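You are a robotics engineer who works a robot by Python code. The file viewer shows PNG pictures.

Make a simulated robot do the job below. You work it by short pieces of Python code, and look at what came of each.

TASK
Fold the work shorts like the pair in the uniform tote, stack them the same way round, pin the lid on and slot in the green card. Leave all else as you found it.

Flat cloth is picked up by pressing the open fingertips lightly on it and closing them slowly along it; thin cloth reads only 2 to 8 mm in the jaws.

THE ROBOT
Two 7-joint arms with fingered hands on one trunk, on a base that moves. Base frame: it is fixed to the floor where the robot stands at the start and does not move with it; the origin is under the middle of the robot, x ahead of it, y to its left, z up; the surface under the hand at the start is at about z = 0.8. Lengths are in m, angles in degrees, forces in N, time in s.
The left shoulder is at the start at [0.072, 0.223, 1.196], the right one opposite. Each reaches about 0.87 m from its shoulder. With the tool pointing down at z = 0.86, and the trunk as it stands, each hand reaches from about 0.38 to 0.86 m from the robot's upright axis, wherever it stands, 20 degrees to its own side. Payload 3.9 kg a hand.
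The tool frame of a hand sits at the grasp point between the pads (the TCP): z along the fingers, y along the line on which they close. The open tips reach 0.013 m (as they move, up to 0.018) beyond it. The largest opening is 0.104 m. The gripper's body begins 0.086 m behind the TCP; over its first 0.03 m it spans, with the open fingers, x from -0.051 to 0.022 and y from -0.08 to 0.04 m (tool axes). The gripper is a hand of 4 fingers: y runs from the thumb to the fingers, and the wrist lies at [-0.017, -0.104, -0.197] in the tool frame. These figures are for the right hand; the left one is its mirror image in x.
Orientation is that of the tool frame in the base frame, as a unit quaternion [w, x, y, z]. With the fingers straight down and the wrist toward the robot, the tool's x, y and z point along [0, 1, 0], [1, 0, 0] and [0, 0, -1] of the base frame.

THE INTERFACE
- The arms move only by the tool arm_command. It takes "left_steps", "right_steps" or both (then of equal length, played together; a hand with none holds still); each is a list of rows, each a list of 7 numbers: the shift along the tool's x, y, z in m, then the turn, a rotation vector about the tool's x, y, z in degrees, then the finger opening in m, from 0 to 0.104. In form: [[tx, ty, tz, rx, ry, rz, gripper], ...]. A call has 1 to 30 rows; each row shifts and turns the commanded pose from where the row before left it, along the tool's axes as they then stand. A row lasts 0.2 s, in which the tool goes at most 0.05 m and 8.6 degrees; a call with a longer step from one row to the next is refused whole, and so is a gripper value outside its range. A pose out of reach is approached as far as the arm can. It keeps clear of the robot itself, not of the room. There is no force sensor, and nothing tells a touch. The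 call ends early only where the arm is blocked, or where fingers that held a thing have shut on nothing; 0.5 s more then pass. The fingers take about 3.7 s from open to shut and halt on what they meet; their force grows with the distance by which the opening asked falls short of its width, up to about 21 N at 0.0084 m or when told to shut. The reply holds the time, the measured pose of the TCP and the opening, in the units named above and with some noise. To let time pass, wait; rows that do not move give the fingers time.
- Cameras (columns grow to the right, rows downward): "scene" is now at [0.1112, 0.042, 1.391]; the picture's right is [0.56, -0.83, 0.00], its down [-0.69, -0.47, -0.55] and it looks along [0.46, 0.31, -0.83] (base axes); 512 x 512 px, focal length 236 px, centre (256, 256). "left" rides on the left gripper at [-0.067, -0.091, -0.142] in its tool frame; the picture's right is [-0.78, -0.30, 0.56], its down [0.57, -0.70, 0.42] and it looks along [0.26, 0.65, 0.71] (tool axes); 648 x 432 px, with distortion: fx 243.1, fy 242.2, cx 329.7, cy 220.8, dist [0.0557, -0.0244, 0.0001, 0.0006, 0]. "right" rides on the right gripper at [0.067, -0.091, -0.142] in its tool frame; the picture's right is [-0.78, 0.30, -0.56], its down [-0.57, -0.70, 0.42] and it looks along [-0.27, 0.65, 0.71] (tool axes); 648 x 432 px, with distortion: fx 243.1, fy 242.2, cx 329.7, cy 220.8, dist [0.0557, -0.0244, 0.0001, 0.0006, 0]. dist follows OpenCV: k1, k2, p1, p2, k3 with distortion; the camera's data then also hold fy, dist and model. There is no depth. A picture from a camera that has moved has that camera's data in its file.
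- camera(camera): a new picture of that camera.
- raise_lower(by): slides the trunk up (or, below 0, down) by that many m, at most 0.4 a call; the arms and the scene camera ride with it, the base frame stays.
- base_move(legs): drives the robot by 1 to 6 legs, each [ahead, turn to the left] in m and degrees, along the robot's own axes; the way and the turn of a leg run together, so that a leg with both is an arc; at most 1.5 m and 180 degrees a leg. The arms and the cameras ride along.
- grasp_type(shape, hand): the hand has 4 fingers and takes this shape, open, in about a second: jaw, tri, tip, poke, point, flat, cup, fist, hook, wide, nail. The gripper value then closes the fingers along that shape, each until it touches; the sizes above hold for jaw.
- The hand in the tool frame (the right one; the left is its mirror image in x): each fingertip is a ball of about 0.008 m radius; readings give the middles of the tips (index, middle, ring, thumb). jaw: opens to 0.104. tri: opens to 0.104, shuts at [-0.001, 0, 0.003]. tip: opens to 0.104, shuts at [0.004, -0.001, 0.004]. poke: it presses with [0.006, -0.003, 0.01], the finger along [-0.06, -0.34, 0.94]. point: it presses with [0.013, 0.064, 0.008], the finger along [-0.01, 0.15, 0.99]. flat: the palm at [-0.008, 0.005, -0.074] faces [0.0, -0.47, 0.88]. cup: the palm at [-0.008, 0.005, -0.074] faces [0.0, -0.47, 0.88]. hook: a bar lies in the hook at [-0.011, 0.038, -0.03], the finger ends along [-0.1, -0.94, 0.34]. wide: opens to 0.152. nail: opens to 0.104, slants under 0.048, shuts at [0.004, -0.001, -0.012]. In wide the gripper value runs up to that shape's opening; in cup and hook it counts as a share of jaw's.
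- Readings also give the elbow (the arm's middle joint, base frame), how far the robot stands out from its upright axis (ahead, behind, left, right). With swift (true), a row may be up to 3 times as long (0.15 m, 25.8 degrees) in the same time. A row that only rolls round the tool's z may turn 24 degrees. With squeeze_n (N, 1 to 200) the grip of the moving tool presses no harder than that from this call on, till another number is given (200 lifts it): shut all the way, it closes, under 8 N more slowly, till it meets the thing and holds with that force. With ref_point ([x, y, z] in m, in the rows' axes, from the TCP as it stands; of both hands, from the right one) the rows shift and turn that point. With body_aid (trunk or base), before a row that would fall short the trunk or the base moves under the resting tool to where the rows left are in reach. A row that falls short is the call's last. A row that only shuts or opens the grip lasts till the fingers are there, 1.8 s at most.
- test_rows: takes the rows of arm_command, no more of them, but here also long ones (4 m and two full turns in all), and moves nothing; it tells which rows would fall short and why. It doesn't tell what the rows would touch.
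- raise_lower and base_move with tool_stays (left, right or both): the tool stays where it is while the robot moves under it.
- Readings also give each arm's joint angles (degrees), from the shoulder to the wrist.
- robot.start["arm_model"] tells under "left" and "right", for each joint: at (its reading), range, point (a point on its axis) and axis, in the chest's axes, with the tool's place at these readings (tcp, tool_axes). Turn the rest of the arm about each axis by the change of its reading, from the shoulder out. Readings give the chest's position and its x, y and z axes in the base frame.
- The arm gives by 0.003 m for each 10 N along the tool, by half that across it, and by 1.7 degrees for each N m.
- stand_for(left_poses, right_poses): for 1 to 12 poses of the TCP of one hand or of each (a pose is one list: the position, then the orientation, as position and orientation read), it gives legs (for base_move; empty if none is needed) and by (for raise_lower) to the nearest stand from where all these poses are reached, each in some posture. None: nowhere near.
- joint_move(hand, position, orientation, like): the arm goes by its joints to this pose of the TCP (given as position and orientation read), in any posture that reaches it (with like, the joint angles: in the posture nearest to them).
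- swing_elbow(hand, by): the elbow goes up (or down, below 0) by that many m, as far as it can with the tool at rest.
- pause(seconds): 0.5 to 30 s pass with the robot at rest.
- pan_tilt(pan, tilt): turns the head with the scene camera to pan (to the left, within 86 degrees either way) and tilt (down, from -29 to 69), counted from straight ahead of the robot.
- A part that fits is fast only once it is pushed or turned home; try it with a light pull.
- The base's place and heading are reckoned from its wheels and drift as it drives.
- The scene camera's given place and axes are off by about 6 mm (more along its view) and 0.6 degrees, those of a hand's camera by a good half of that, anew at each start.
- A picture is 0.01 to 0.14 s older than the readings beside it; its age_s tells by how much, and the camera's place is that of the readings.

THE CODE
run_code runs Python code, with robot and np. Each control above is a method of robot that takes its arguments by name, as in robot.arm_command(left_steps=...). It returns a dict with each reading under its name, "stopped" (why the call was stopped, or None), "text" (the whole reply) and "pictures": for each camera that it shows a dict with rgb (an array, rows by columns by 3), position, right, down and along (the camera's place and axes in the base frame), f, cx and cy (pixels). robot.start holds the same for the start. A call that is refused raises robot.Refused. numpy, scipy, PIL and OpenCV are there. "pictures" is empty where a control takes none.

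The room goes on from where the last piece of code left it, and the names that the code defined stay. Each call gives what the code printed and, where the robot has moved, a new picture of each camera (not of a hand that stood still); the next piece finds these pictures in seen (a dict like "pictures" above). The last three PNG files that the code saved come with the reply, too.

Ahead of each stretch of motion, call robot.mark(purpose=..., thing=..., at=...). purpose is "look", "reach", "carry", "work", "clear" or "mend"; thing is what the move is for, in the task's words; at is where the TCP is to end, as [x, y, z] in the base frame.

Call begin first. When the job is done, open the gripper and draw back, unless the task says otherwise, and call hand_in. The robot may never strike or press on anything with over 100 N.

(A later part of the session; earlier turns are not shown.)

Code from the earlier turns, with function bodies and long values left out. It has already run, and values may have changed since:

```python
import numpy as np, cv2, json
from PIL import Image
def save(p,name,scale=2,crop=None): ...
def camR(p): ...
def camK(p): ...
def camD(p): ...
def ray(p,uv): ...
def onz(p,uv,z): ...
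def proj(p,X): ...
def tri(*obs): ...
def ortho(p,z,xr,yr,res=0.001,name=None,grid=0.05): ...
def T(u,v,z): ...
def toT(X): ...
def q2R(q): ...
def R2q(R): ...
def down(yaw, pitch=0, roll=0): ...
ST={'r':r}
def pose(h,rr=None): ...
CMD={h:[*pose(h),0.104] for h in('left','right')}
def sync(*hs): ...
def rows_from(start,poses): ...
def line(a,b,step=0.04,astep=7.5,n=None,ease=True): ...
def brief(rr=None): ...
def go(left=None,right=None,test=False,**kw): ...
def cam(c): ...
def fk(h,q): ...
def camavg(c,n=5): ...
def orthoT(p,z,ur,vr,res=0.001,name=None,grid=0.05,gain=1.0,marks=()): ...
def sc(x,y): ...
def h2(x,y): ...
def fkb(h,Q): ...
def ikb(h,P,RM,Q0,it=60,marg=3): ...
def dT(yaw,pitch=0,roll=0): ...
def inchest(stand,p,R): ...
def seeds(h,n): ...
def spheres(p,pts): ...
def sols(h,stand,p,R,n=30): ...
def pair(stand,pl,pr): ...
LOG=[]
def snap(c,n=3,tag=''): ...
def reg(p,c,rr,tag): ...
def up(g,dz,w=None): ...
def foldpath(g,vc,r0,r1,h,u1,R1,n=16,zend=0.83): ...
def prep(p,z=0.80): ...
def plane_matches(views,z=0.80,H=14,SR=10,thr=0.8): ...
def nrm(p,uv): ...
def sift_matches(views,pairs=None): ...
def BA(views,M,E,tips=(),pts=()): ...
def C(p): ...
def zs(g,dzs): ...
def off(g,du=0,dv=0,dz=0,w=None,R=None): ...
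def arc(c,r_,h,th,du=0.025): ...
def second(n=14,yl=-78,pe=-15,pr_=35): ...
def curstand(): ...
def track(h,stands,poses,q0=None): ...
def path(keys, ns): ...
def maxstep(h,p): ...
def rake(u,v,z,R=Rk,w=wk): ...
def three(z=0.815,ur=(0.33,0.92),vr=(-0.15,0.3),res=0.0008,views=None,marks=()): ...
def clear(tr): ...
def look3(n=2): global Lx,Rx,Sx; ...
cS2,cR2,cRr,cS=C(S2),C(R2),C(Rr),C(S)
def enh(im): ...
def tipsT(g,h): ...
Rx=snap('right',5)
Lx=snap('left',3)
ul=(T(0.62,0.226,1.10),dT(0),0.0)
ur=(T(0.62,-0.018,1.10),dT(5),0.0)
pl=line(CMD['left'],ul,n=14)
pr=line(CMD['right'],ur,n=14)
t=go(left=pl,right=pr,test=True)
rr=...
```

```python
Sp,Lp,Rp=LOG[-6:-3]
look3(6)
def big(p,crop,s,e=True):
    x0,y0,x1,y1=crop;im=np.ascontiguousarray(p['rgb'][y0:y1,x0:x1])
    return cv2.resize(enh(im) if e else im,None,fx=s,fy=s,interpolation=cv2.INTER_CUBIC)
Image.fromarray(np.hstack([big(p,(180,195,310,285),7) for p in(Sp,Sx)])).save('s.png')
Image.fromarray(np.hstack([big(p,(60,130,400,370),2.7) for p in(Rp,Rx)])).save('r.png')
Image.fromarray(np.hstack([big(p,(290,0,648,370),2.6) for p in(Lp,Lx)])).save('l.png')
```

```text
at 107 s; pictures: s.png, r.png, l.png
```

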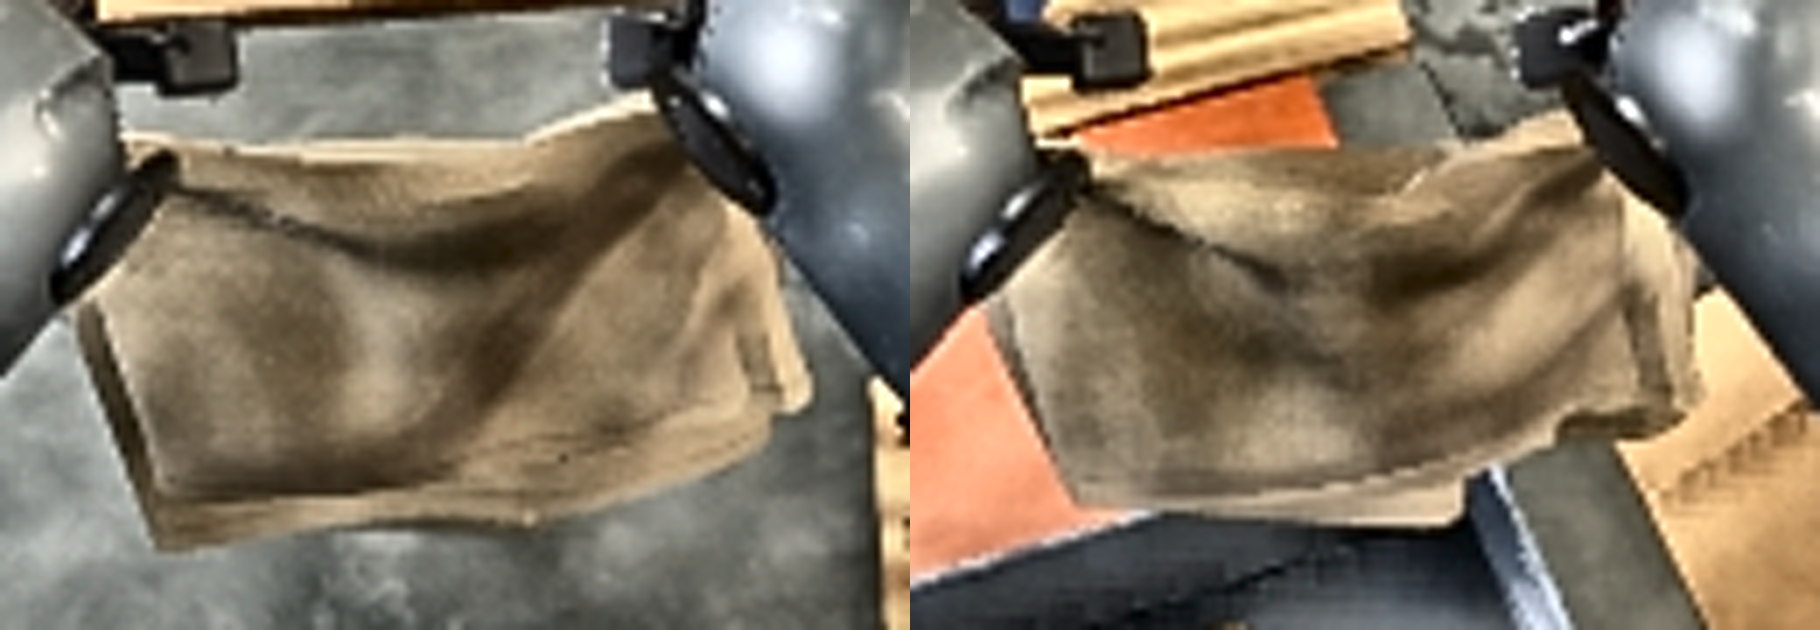

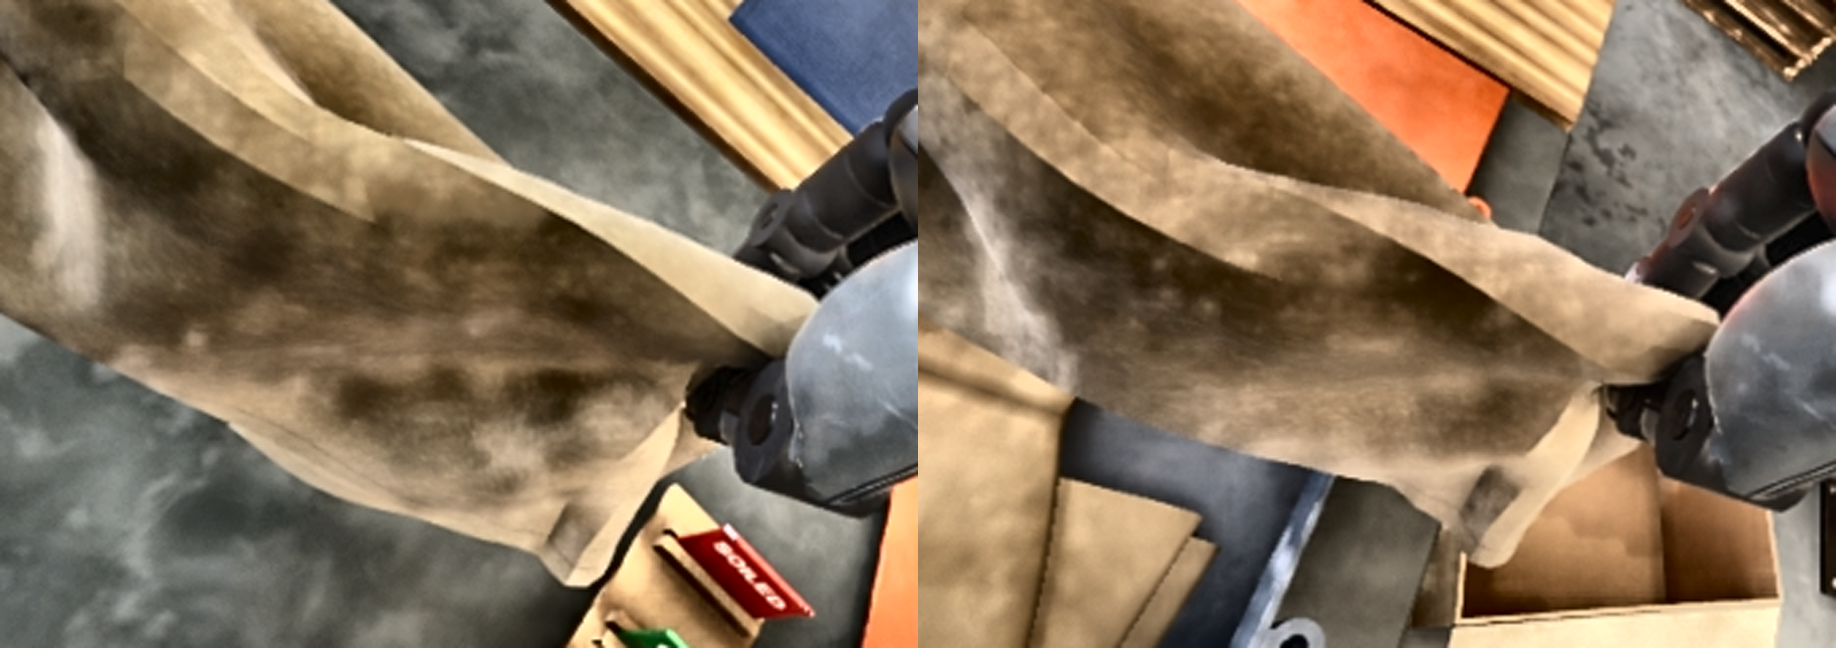

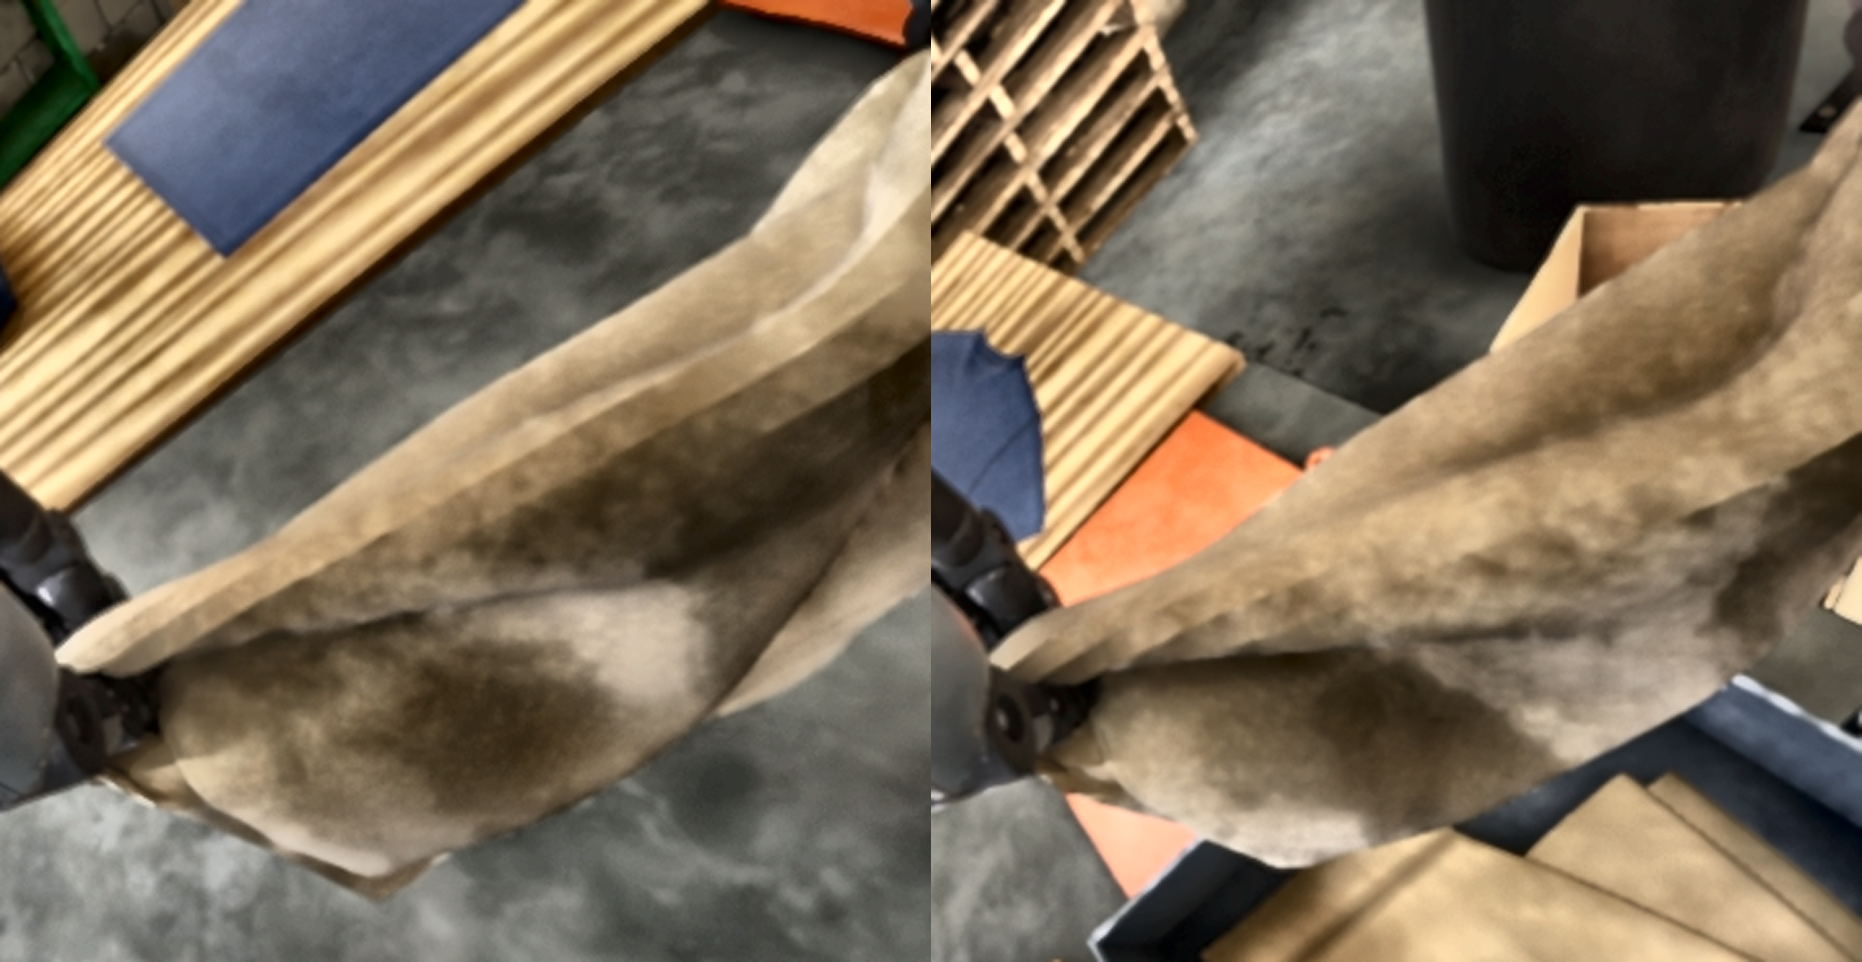

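```python
cS,cL_,cR_=C(Sx),C(Lx),C(Rx)
for n,o in [('far left rim',[(cS,h2(322,568)),(cL_,(351,362))]),('lugR',[(cS,h2(565,582)),(cR_,(199,370))]),('waistL',[(cS,h2(358,597)),(cL_,(395,365))]),('waistR',[(cS,h2(456,569)),(cL_,(489,318))]),('hem1',[(cS,h2(515,586)),(cL_,(556,297)),(cR_,(164,320))]),('hem2',[(cS,h2(527,590)),(cL_,(574,297)),(cR_,(171,331))]),('far left rim+0',[(cS,h2(322,568)),(cL_,(351,362)),(cS2,sc(224,402)),(cRr,h2(612,258))]),('near right rim+0',[(cS,h2(598,681)),(cS2,sc(1050,449)),(cR2,h2(573,660))]),('near left rim+0',[(cS,h2(354,776)),(cS2,sc(590,760))]),('lugL+0',[(cS,h2(323,661)),(cS2,sc(357,571)),(cRr,h2(587,424))])]:
    X,e=tri(*o); print(n,toT(X),e)
for n,uv in(('foldL',(383,743)),('foldR',(542,688))): print(n,toT(onz(cS,h2(*uv),0.815)))
def layp(u,z,pitch=0,vl=-0.380,vr=-0.624): return (T(u,vl,z),dT(0,pitch),0.0),(T(u,vr,z),dT(4,pitch),0.0)
keys=[layp(0.595,1.19),layp(0.595,1.11),layp(0.612,1.062)]
pl=path([CMD['left']]+[k[0] for k in keys],[9,6,5]);pr=path([CMD['right']]+[k[1] for k in keys],[9,6,5])
k2=[layp(0.612-0.225*t,1.062-0.215*t) for t in np.linspace(0.1,1,10)]
t=go(left=pl+[k[0] for k in k2],right=pr+[k[1] for k in k2],test=True)
```

```text
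far left rim [ 0.6616 -0.3251  0.8993] [0.0019, 0.0019]
lugR [ 0.4972 -0.7232  0.8917] [0.0004, 0.0004]
waistL [ 0.6342 -0.3603  0.8051] [0.0005, 0.0005]
waistR [ 0.5776 -0.549   0.905 ] [0.0001, 0.0001]
hem1 [ 0.5571 -0.6503  0.8056] [0.0021, 0.0012, 0.0017]
hem2 [ 0.5442 -0.6692  0.7987] [0.0035, 0.0026, 0.0023]
far left rim+0 [ 0.6658 -0.3216  0.8941] [0.004, 0.0013, 0.001, 0.0031]
near right rim+0 [ 0.3268 -0.7047  0.8921] [0.003, 0.0017, 0.0019]
near left rim+0 [ 0.3222 -0.3274  0.8924] [0.0032, 0.0032]
lugL+0 [ 0.4979 -0.3059  0.8923] [0.0018, 0.0018, 0.001]
foldL [ 0.3638 -0.3604  0.815 ]
foldR [ 0.359 -0.631  0.815]
every row is in reach
left fingertips at the last pose, as now bent (base frame): [[0.519, -0.203, 0.843], [0.509, -0.187, 0.843], [0.497, -0.171, 0.847], [0.501, -0.204, 0.846]]
right fingertips at the last pose, as now bent (base frame): [[0.604, -0.414, 0.843], [0.61, -0.432, 0.844], [0.615, -0.451, 0.847], [0.595, -0.428, 0.847]]
at 107 s; pictures: scene
```

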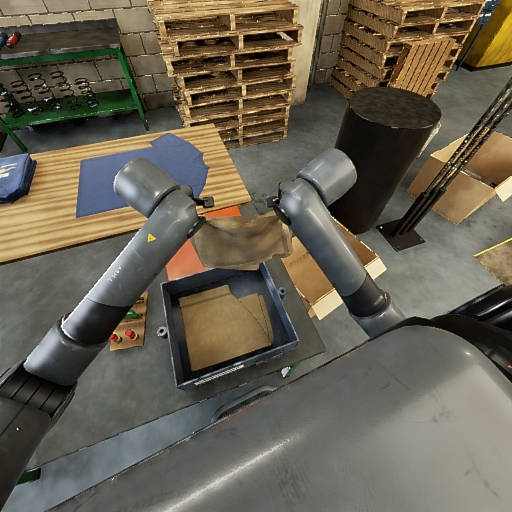

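```python
print(toT(onz(cS,(258,270),0.95)))
robot.mark(purpose='carry',thing='work shorts onto the pair in the uniform tote',at=T(0.39,-0.626,0.84).tolist())
def layp(u,z,pitch=0,vl=-0.381,vr=-0.626): return (T(u,vl,z),dT(0,pitch),0.0),(T(u,vr,z),dT(4,pitch),0.0)
keys=[layp(0.595,1.185),layp(0.605,1.095)]
pl=path([CMD['left']]+[k[0] for k in keys],[10,7]);pr=path([CMD['right']]+[k[1] for k in keys],[10,7])
rr=go(left=pl,right=pr)
look3(3);save(enh(np.ascontiguousarray(Sx['rgb'][200:400,130:330])),'s.png',5)
```

```text
[ 0.5724 -0.6592  0.95  ]
t 110.4 stopped None base [0.2478, -0.4321, 27.7] chest [0.2488, -0.434, 1.4604]
  left [ 0.7057 -0.1184  1.0934] T [ 0.6053 -0.3816  1.0934] err [ 0.0005 -0.0004 -0.0016] aerr 0.3 g 0.0043 q [20.1, 25.6, -43.7, 108.1, 5.4, -77.3, 49.2] elb [0.2732, -0.0585, 1.2164]
  right [ 0.7974 -0.3453  1.0935] T [ 0.6024 -0.6263  1.0935] err [-0.0023 -0.0013 -0.0015] aerr 0.0 g 0.0037 q [2.6, 18.4, -23.7, 115.9, -0.4, -77.8, 31.2] elb [0.4908, -0.6488, 1.1836]
at 111 s; pictures: scene, right, left, s.png
```

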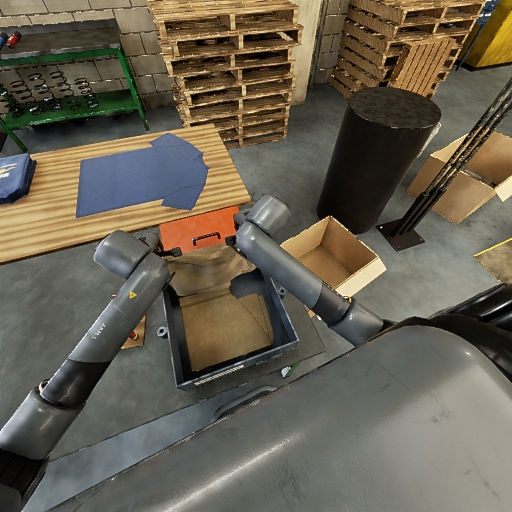

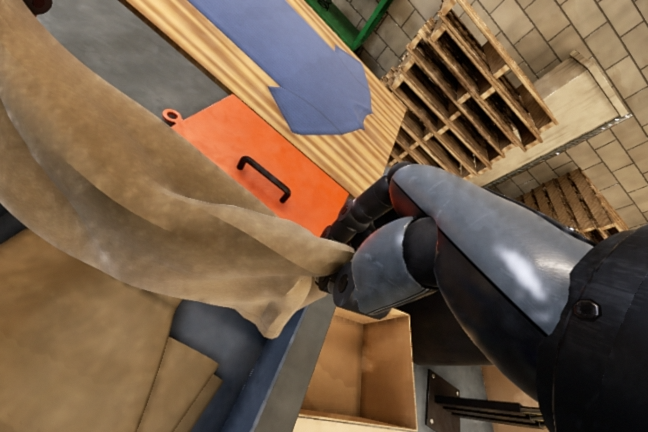

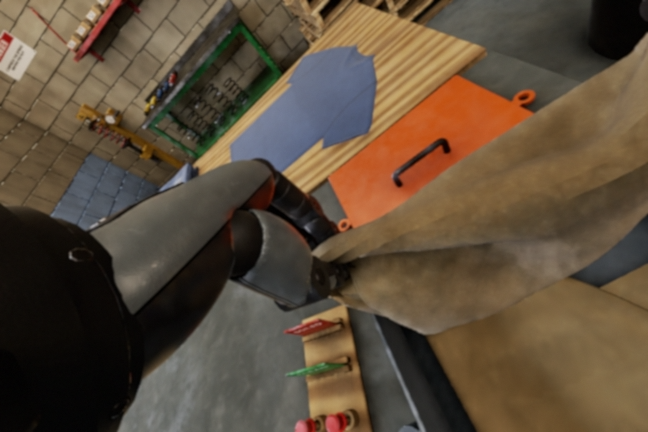

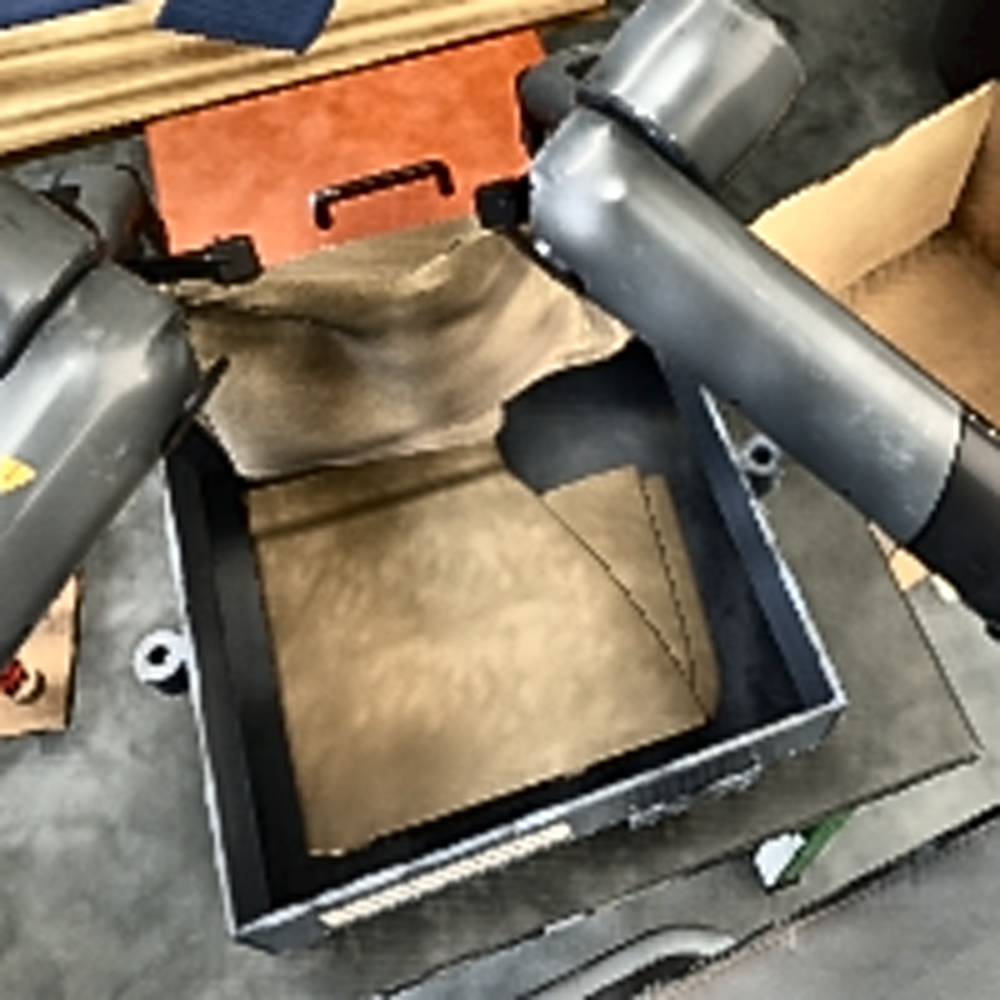

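```python
keys=[layp(0.630,1.072),layp(0.622,1.052),layp(0.585,1.012),layp(0.53,0.96)]
pl=path([CMD['left']]+[k[0] for k in keys],[4,3,4,6]);pr=path([CMD['right']]+[k[1] for k in keys],[4,3,4,6])
rr=go(left=pl,right=pr)
look3(3);save(enh(np.ascontiguousarray(Sx['rgb'][200:400,130:330])),'s.png',5)
```

```text
t 115.8 stopped None base [0.2478, -0.4321, 27.7] chest [0.2496, -0.4346, 1.4599]
  left [ 0.6359 -0.1473  0.961 ] T [ 0.5298 -0.3813  0.961 ] err [-0.0001 -0.0003  0.001 ] aerr 0.3 g 0.0043 q [5.4, 26.5, -51.4, 100.9, -10.1, -59.8, 57.6] elb [0.2006, -0.0879, 1.1932]
  right [ 0.7278 -0.3732  0.9613] T [ 0.5274 -0.6252  0.9613] err [-0.0027 -0.0002  0.0013] aerr 0.3 g 0.0037 q [-13.7, 18.0, -30.3, 107.4, -13.0, -55.5, 37.9] elb [0.4058, -0.6862, 1.1845]
at 116 s; pictures: scene, right, left, s.png
```

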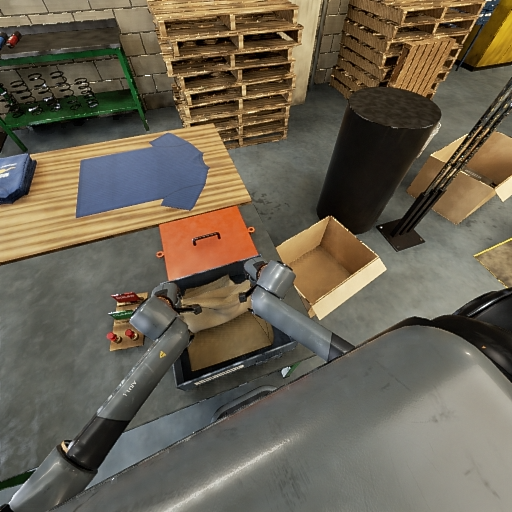

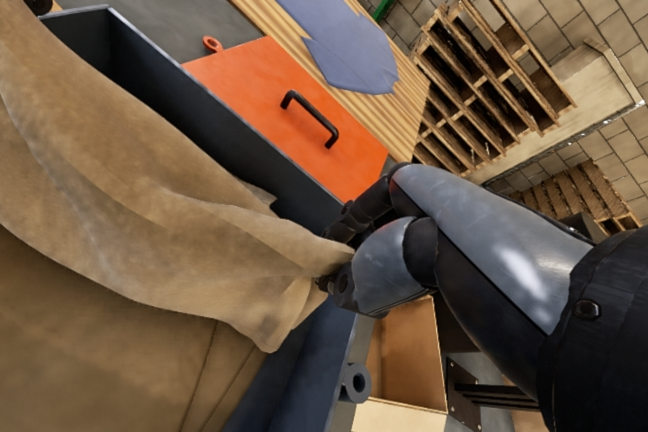

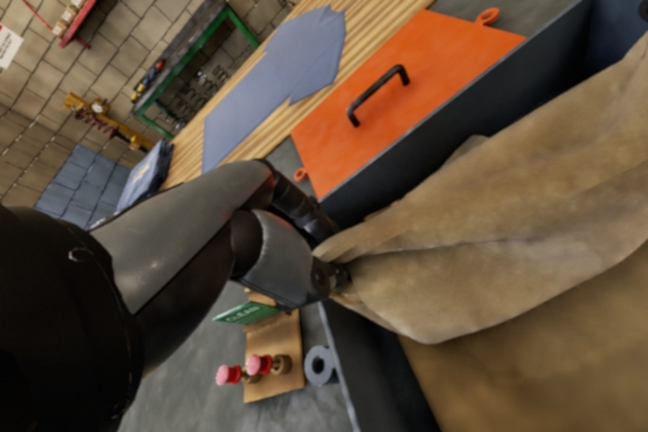

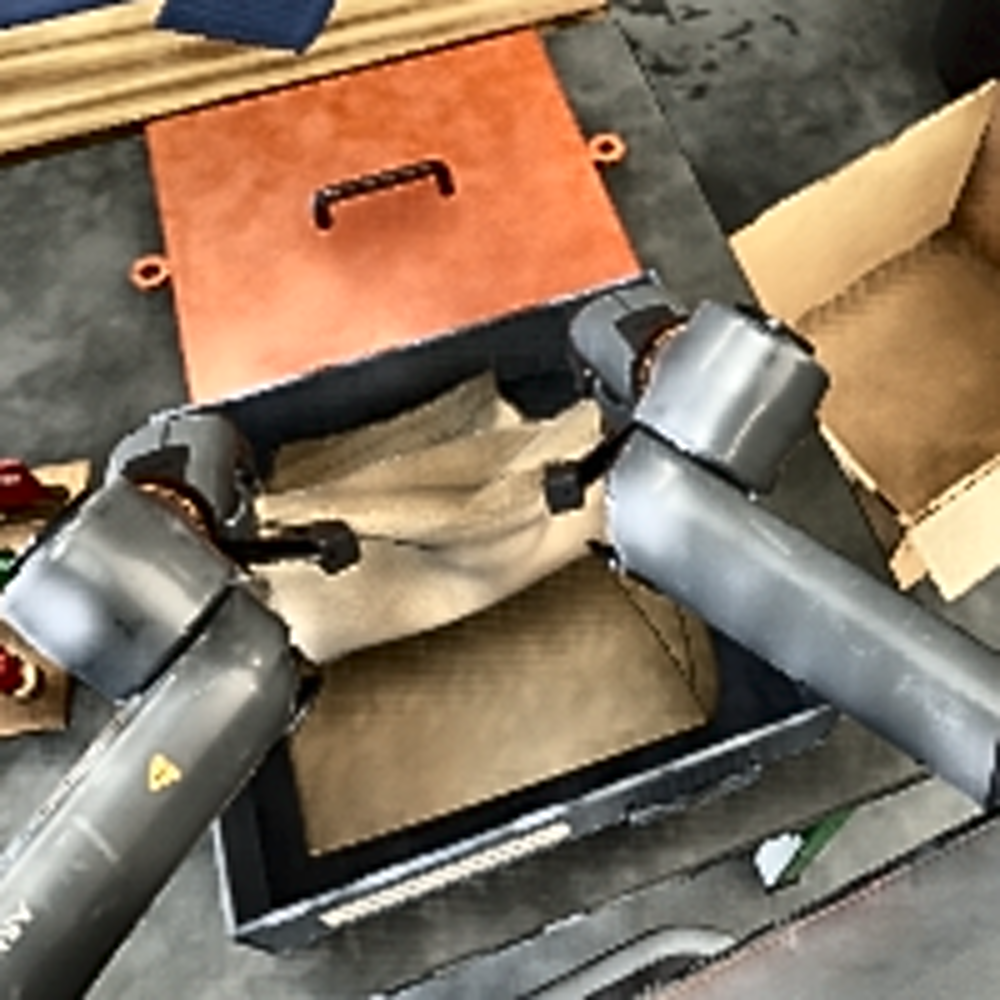

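```python
keys=[layp(0.47,0.903),layp(0.425,0.862),layp(0.402,0.845)]
pl=path([CMD['left']]+[k[0] for k in keys],[7,5,4]);pr=path([CMD['right']]+[k[1] for k in keys],[7,5,4])
rr=go(left=pl,right=pr)
look3(3);save(enh(np.ascontiguousarray(Sx['rgb'][220:420,130:330])),'s.png',5)
SAMP=[(0.634,-0.360),(0.632,-0.551),(0.364,-0.36),(0.361,-0.632),(0.557,-0.65),(0.543,-0.667)]
three(z=0.818,ur=(0.28,0.72),vr=(-0.75,-0.28),views=[Sx,Lx,Rx],marks=SAMP)
```

```text
t 119.6 stopped None base [0.2478, -0.4321, 27.7] chest [0.2495, -0.4345, 1.4601]
  left [ 0.5194 -0.197   0.8466] T [ 0.4031 -0.3822  0.8466] err [ 0.0015 -0.0006  0.0016] aerr 0.4 g 0.0043 q [-10.6, 26.7, -56.6, 89.9, -35.0, -43.3, 75.3] elb [0.1203, -0.128, 1.1939]
  right [ 0.613  -0.4228  0.8463] T [ 0.4024 -0.6266  0.8463] err [ 0.0006 -0.0004  0.0013] aerr 0.3 g 0.0038 q [-31.6, 11.7, -30.8, 93.6, -36.5, -30.7, 49.9] elb [0.3049, -0.6919, 1.2083]
at 120 s; pictures: scene, right, left, s.png, o1.png
```

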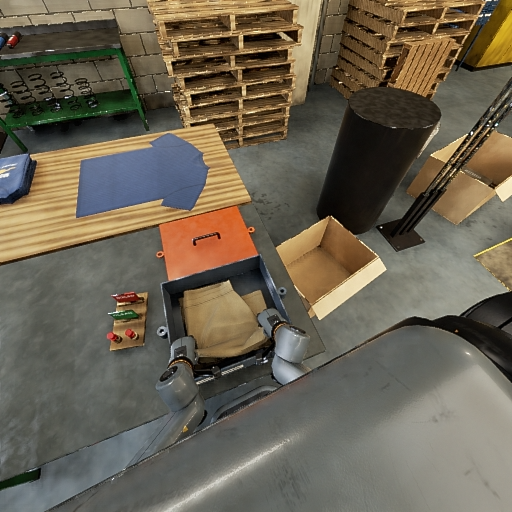

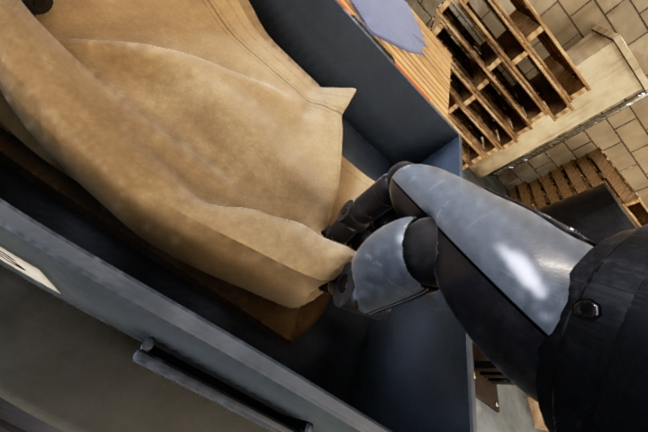

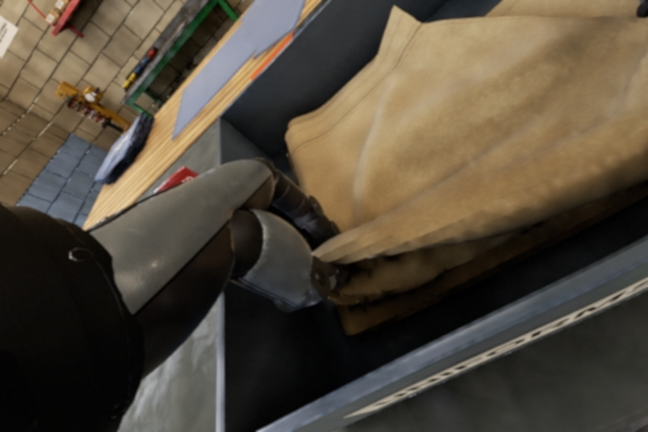

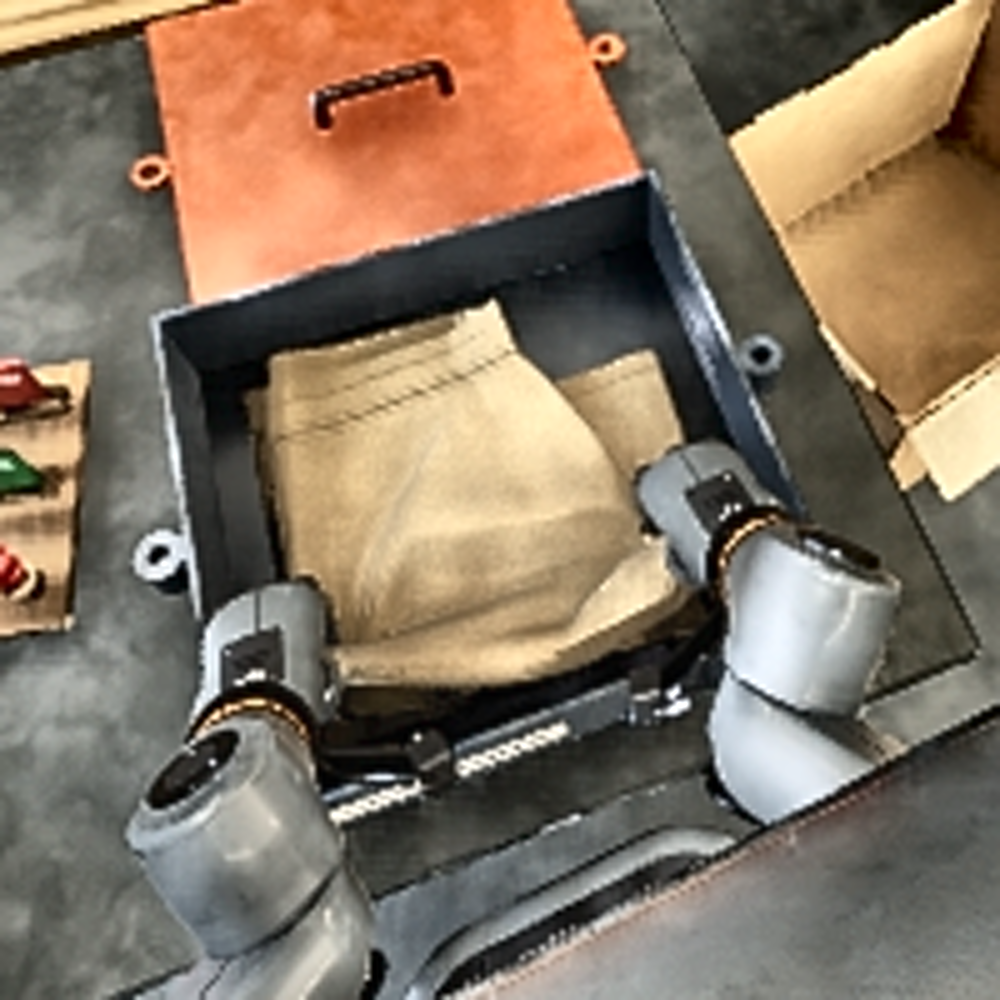

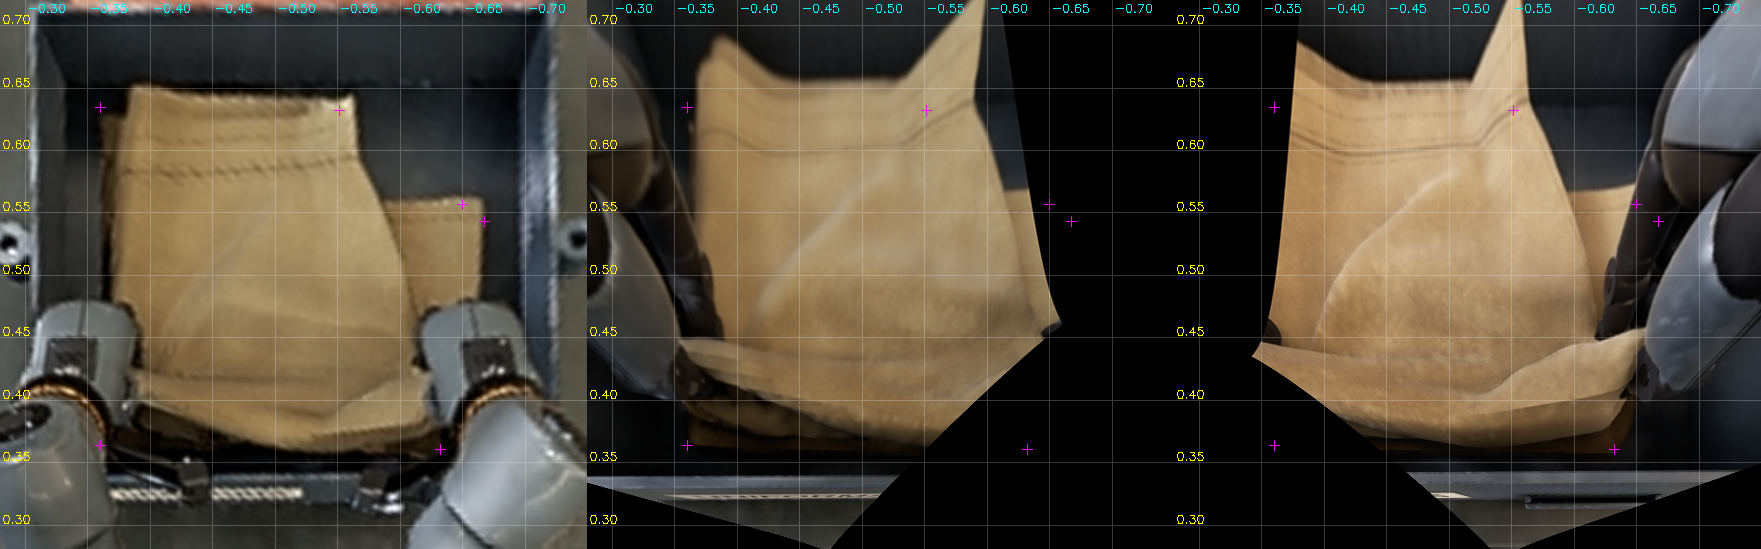

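```python
el,er=layp(0.390,0.839,0,-0.375,-0.622)
pl=line(CMD['left'],el,n=4);pr=line(CMD['right'],er,n=4)
rr=go(left=pl,right=pr)
robot.mark(purpose='clear',thing='work shorts in the uniform tote',at=T(0.41,-0.63,0.93).tolist())
ws=[0.008,0.016,0.024,0.032,0.038]
pl=[up(el,0.001*i,w) for i,w in enumerate(ws)];pr=[up(er,0.001*i,w) for i,w in enumerate(ws)]
pl+=path([pl[-1],off(el,0,0.008,0.03,0.045),off(el,0.01,0.02,0.09,0.045)],[4,5])
pr+=path([pr[-1],off(er,0,-0.012,0.03,0.045),off(er,0.01,-0.02,0.09,0.045)],[4,5])
rr=go(left=pl,right=pr)
look3(4);save(enh(np.ascontiguousarray(Sx['rgb'][220:420,130:330])),'s.png',5)
three(z=0.82,ur=(0.28,0.72),vr=(-0.75,-0.28),views=[Sx,Lx,Rx],marks=SAMP)
```

```text
t 120.9 stopped None base [0.2478, -0.4321, 27.7] chest [0.25, -0.4349, 1.4598]
  left [ 0.5095 -0.197   0.8426] T [ 0.394  -0.3784  0.8426] err [ 0.005  -0.0016  0.0036] aerr 0.7 g 0.0047 q [-12.2, 27.5, -56.3, 89.9, -37.3, -41.8, 77.0] elb [0.1091, -0.1293, 1.1963]
  right [ 0.6004 -0.4229  0.8407] T [ 0.3907 -0.6218  0.8407] err [0.0006 0.0004 0.0017] aerr 0.3 g 0.0038 q [-31.9, 13.7, -33.0, 92.8, -40.7, -30.3, 56.3] elb [0.3103, -0.7041, 1.208]
t 124.2 stopped None base [0.2478, -0.4321, 27.7] chest [0.2498, -0.4344, 1.46]
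  left [ 0.5062 -0.175   0.9282] T [ 0.3995 -0.3568  0.9282] err [ 0.0002 -0.0019 -0.0008] aerr 0.4 g 0.0452 q [-13.6, 36.7, -54.7, 111.0, -25.8, -52.9, 66.8] elb [0.089, -0.0932, 1.2167]
  right [ 0.6166 -0.4385  0.9282] T [ 0.3996 -0.6425  0.9282] err [-0.0002 -0.0006 -0.0008] aerr 0.1 g 0.0437 q [-35.0, 23.3, -34.5, 114.0, -27.8, -43.3, 47.6] elb [0.3148, -0.7468, 1.2265]
at 124 s; pictures: scene, right, left, s.png, o1.png
```

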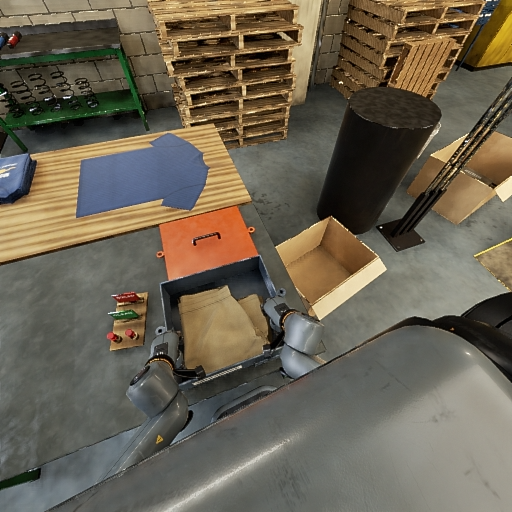

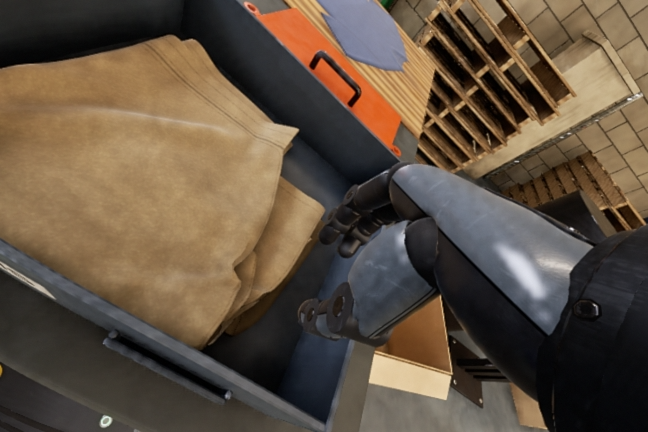

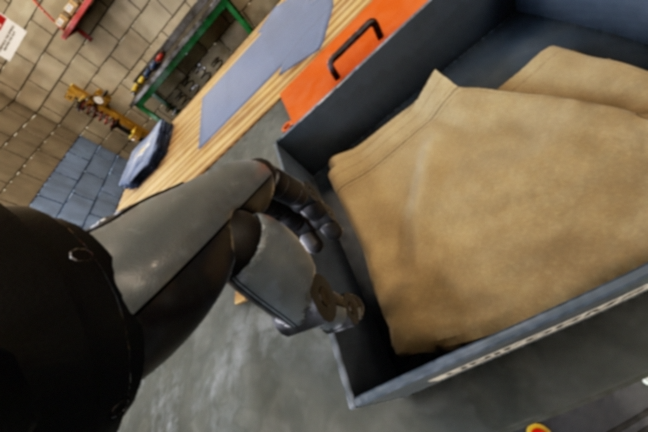

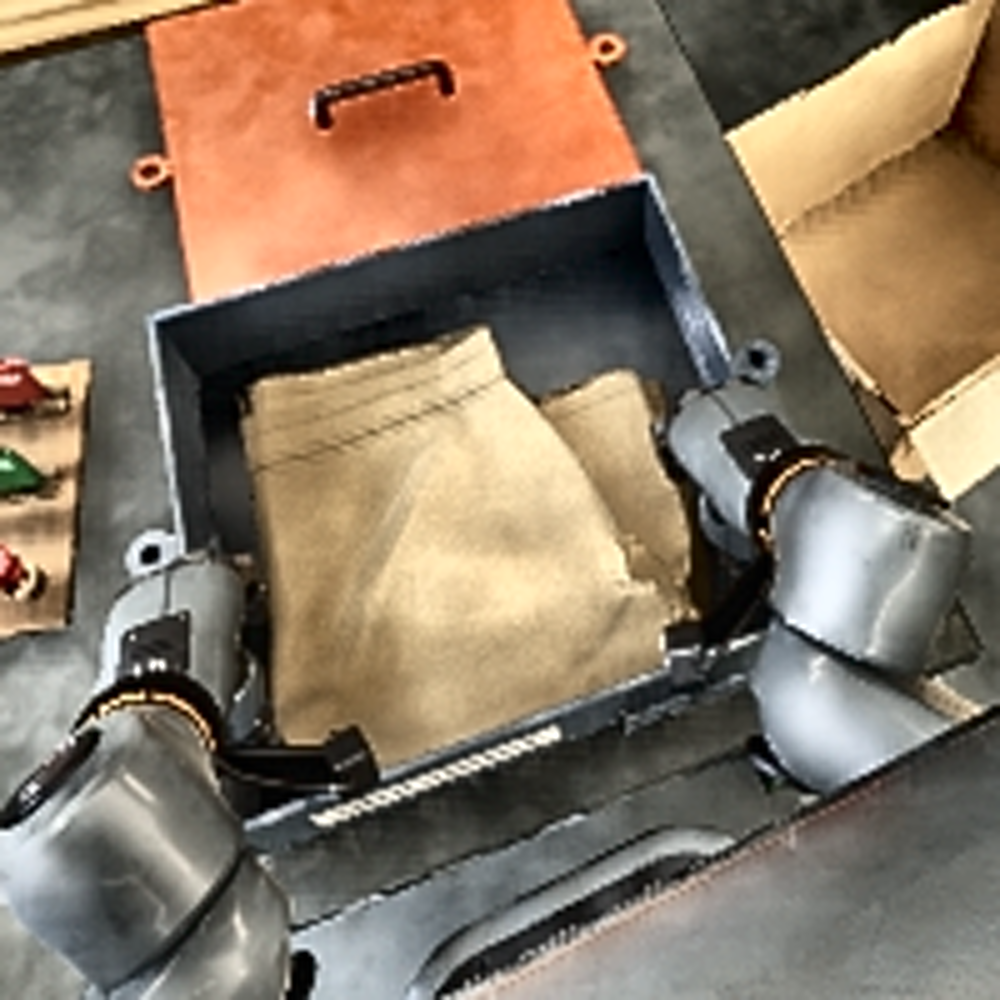

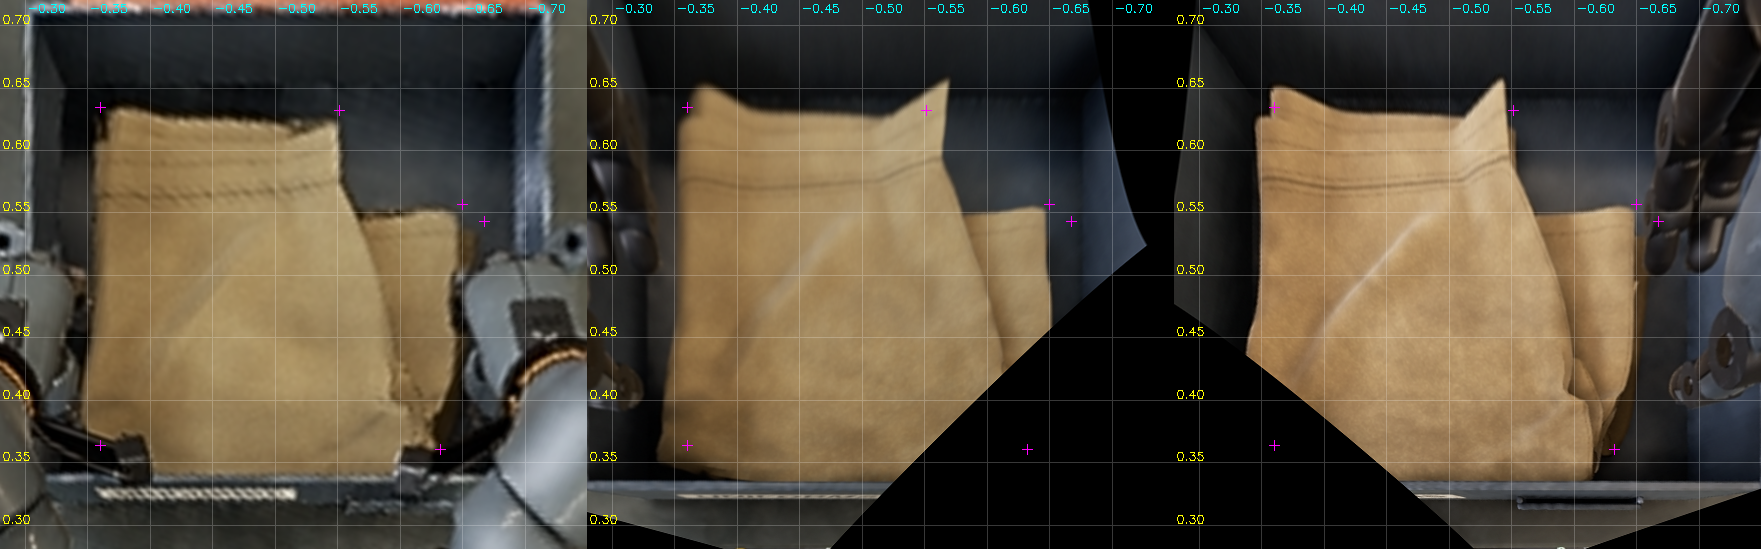

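```python
look3(10)
ur=(0.31,0.66);vr=(-0.69,-0.32);res=0.001
zs_=np.arange(0.80,0.87,0.001);sc_=[]
def hp(im):
    g=np.log(im.astype(np.float32).mean(2)+5);return cv2.GaussianBlur(g,(0,0),1.3)-cv2.GaussianBlur(g,(0,0),4)
for z in zs_:
    a=hp(orthoT(C(Lx),z,ur,vr,res,grid=0));b=hp(orthoT(C(Rx),z,ur,vr,res,grid=0))
    G=lambda x:cv2.GaussianBlur(x,(0,0),9)
    sc_.append(np.max([G(a*np.roll(b,k,0))/np.sqrt(G(a*a)*G(np.roll(b,k,0)**2)+1e-14) for k in(-2,-1,0,1,2)],0))
sc_=np.array(sc_);H=zs_[sc_.argmax(0)];Q=sc_.max(0)
print('   v:',np.round(vr[1]-res*np.arange(40,330,25),2))
for r_ in range(30,330,20): print('%.2f'%(ur[1]-r_*res),' '.join('%4d'%round((H[r_,c]-0.8)*1000) if Q[r_,c]>0.55 else '   .' for c in range(40,330,25)))
save(np.clip(Rx['rgb']*1.4,0,255).astype(np.uint8),'r.png',3,(0,0,400,432));save(np.clip(Lx['rgb']*1.3,0,255).astype(np.uint8),'l.png',3,(270,0,648,432))
```

```text
v: [-0.36 -0.38 -0.41 -0.44 -0.46 -0.48 -0.51 -0.54 -0.56 -0.58 -0.61 -0.64]
0.63   28   28   27   11   14   13   42   53   53   36   34   32
0.61   30   29   28   26   29   29   37   52   53   52   50    0
0.59   29   30   26   33   48   41   31   47   49   52   63    1
0.57   29   30   25   24   55   55   29   38   38   68   10   19
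0.55   30   30   25   25   69   68   27   39   39   38   21   19
0.53   33   35   47   44   59   62   28   40   38   37   29   19
0.51   34   35    .   28   31    .   28    .   35   34    .   20
0.49   33   35    .    .    .    .   30    .   35   34    .   23
0.47   32   35   31    .   44    .    .    .    .   35    .   26
0.45   33    .    .    .    .    .    .    .    .   37    .    .
0.43    .    .    .    .   35    .    .    .    .    .    .    .
0.41    .    .    .    .    .   34    .    .    .    .    .    .
0.39    .    .    .    .    .   34    .    .    .    .    .    .
0.37    .    .    .    .    .   35    .    .    .    .    .    .
0.35    .    .    .    .    .    0    .    .    .    .    .    .
at 124 s; pictures: r.png, l.png
```

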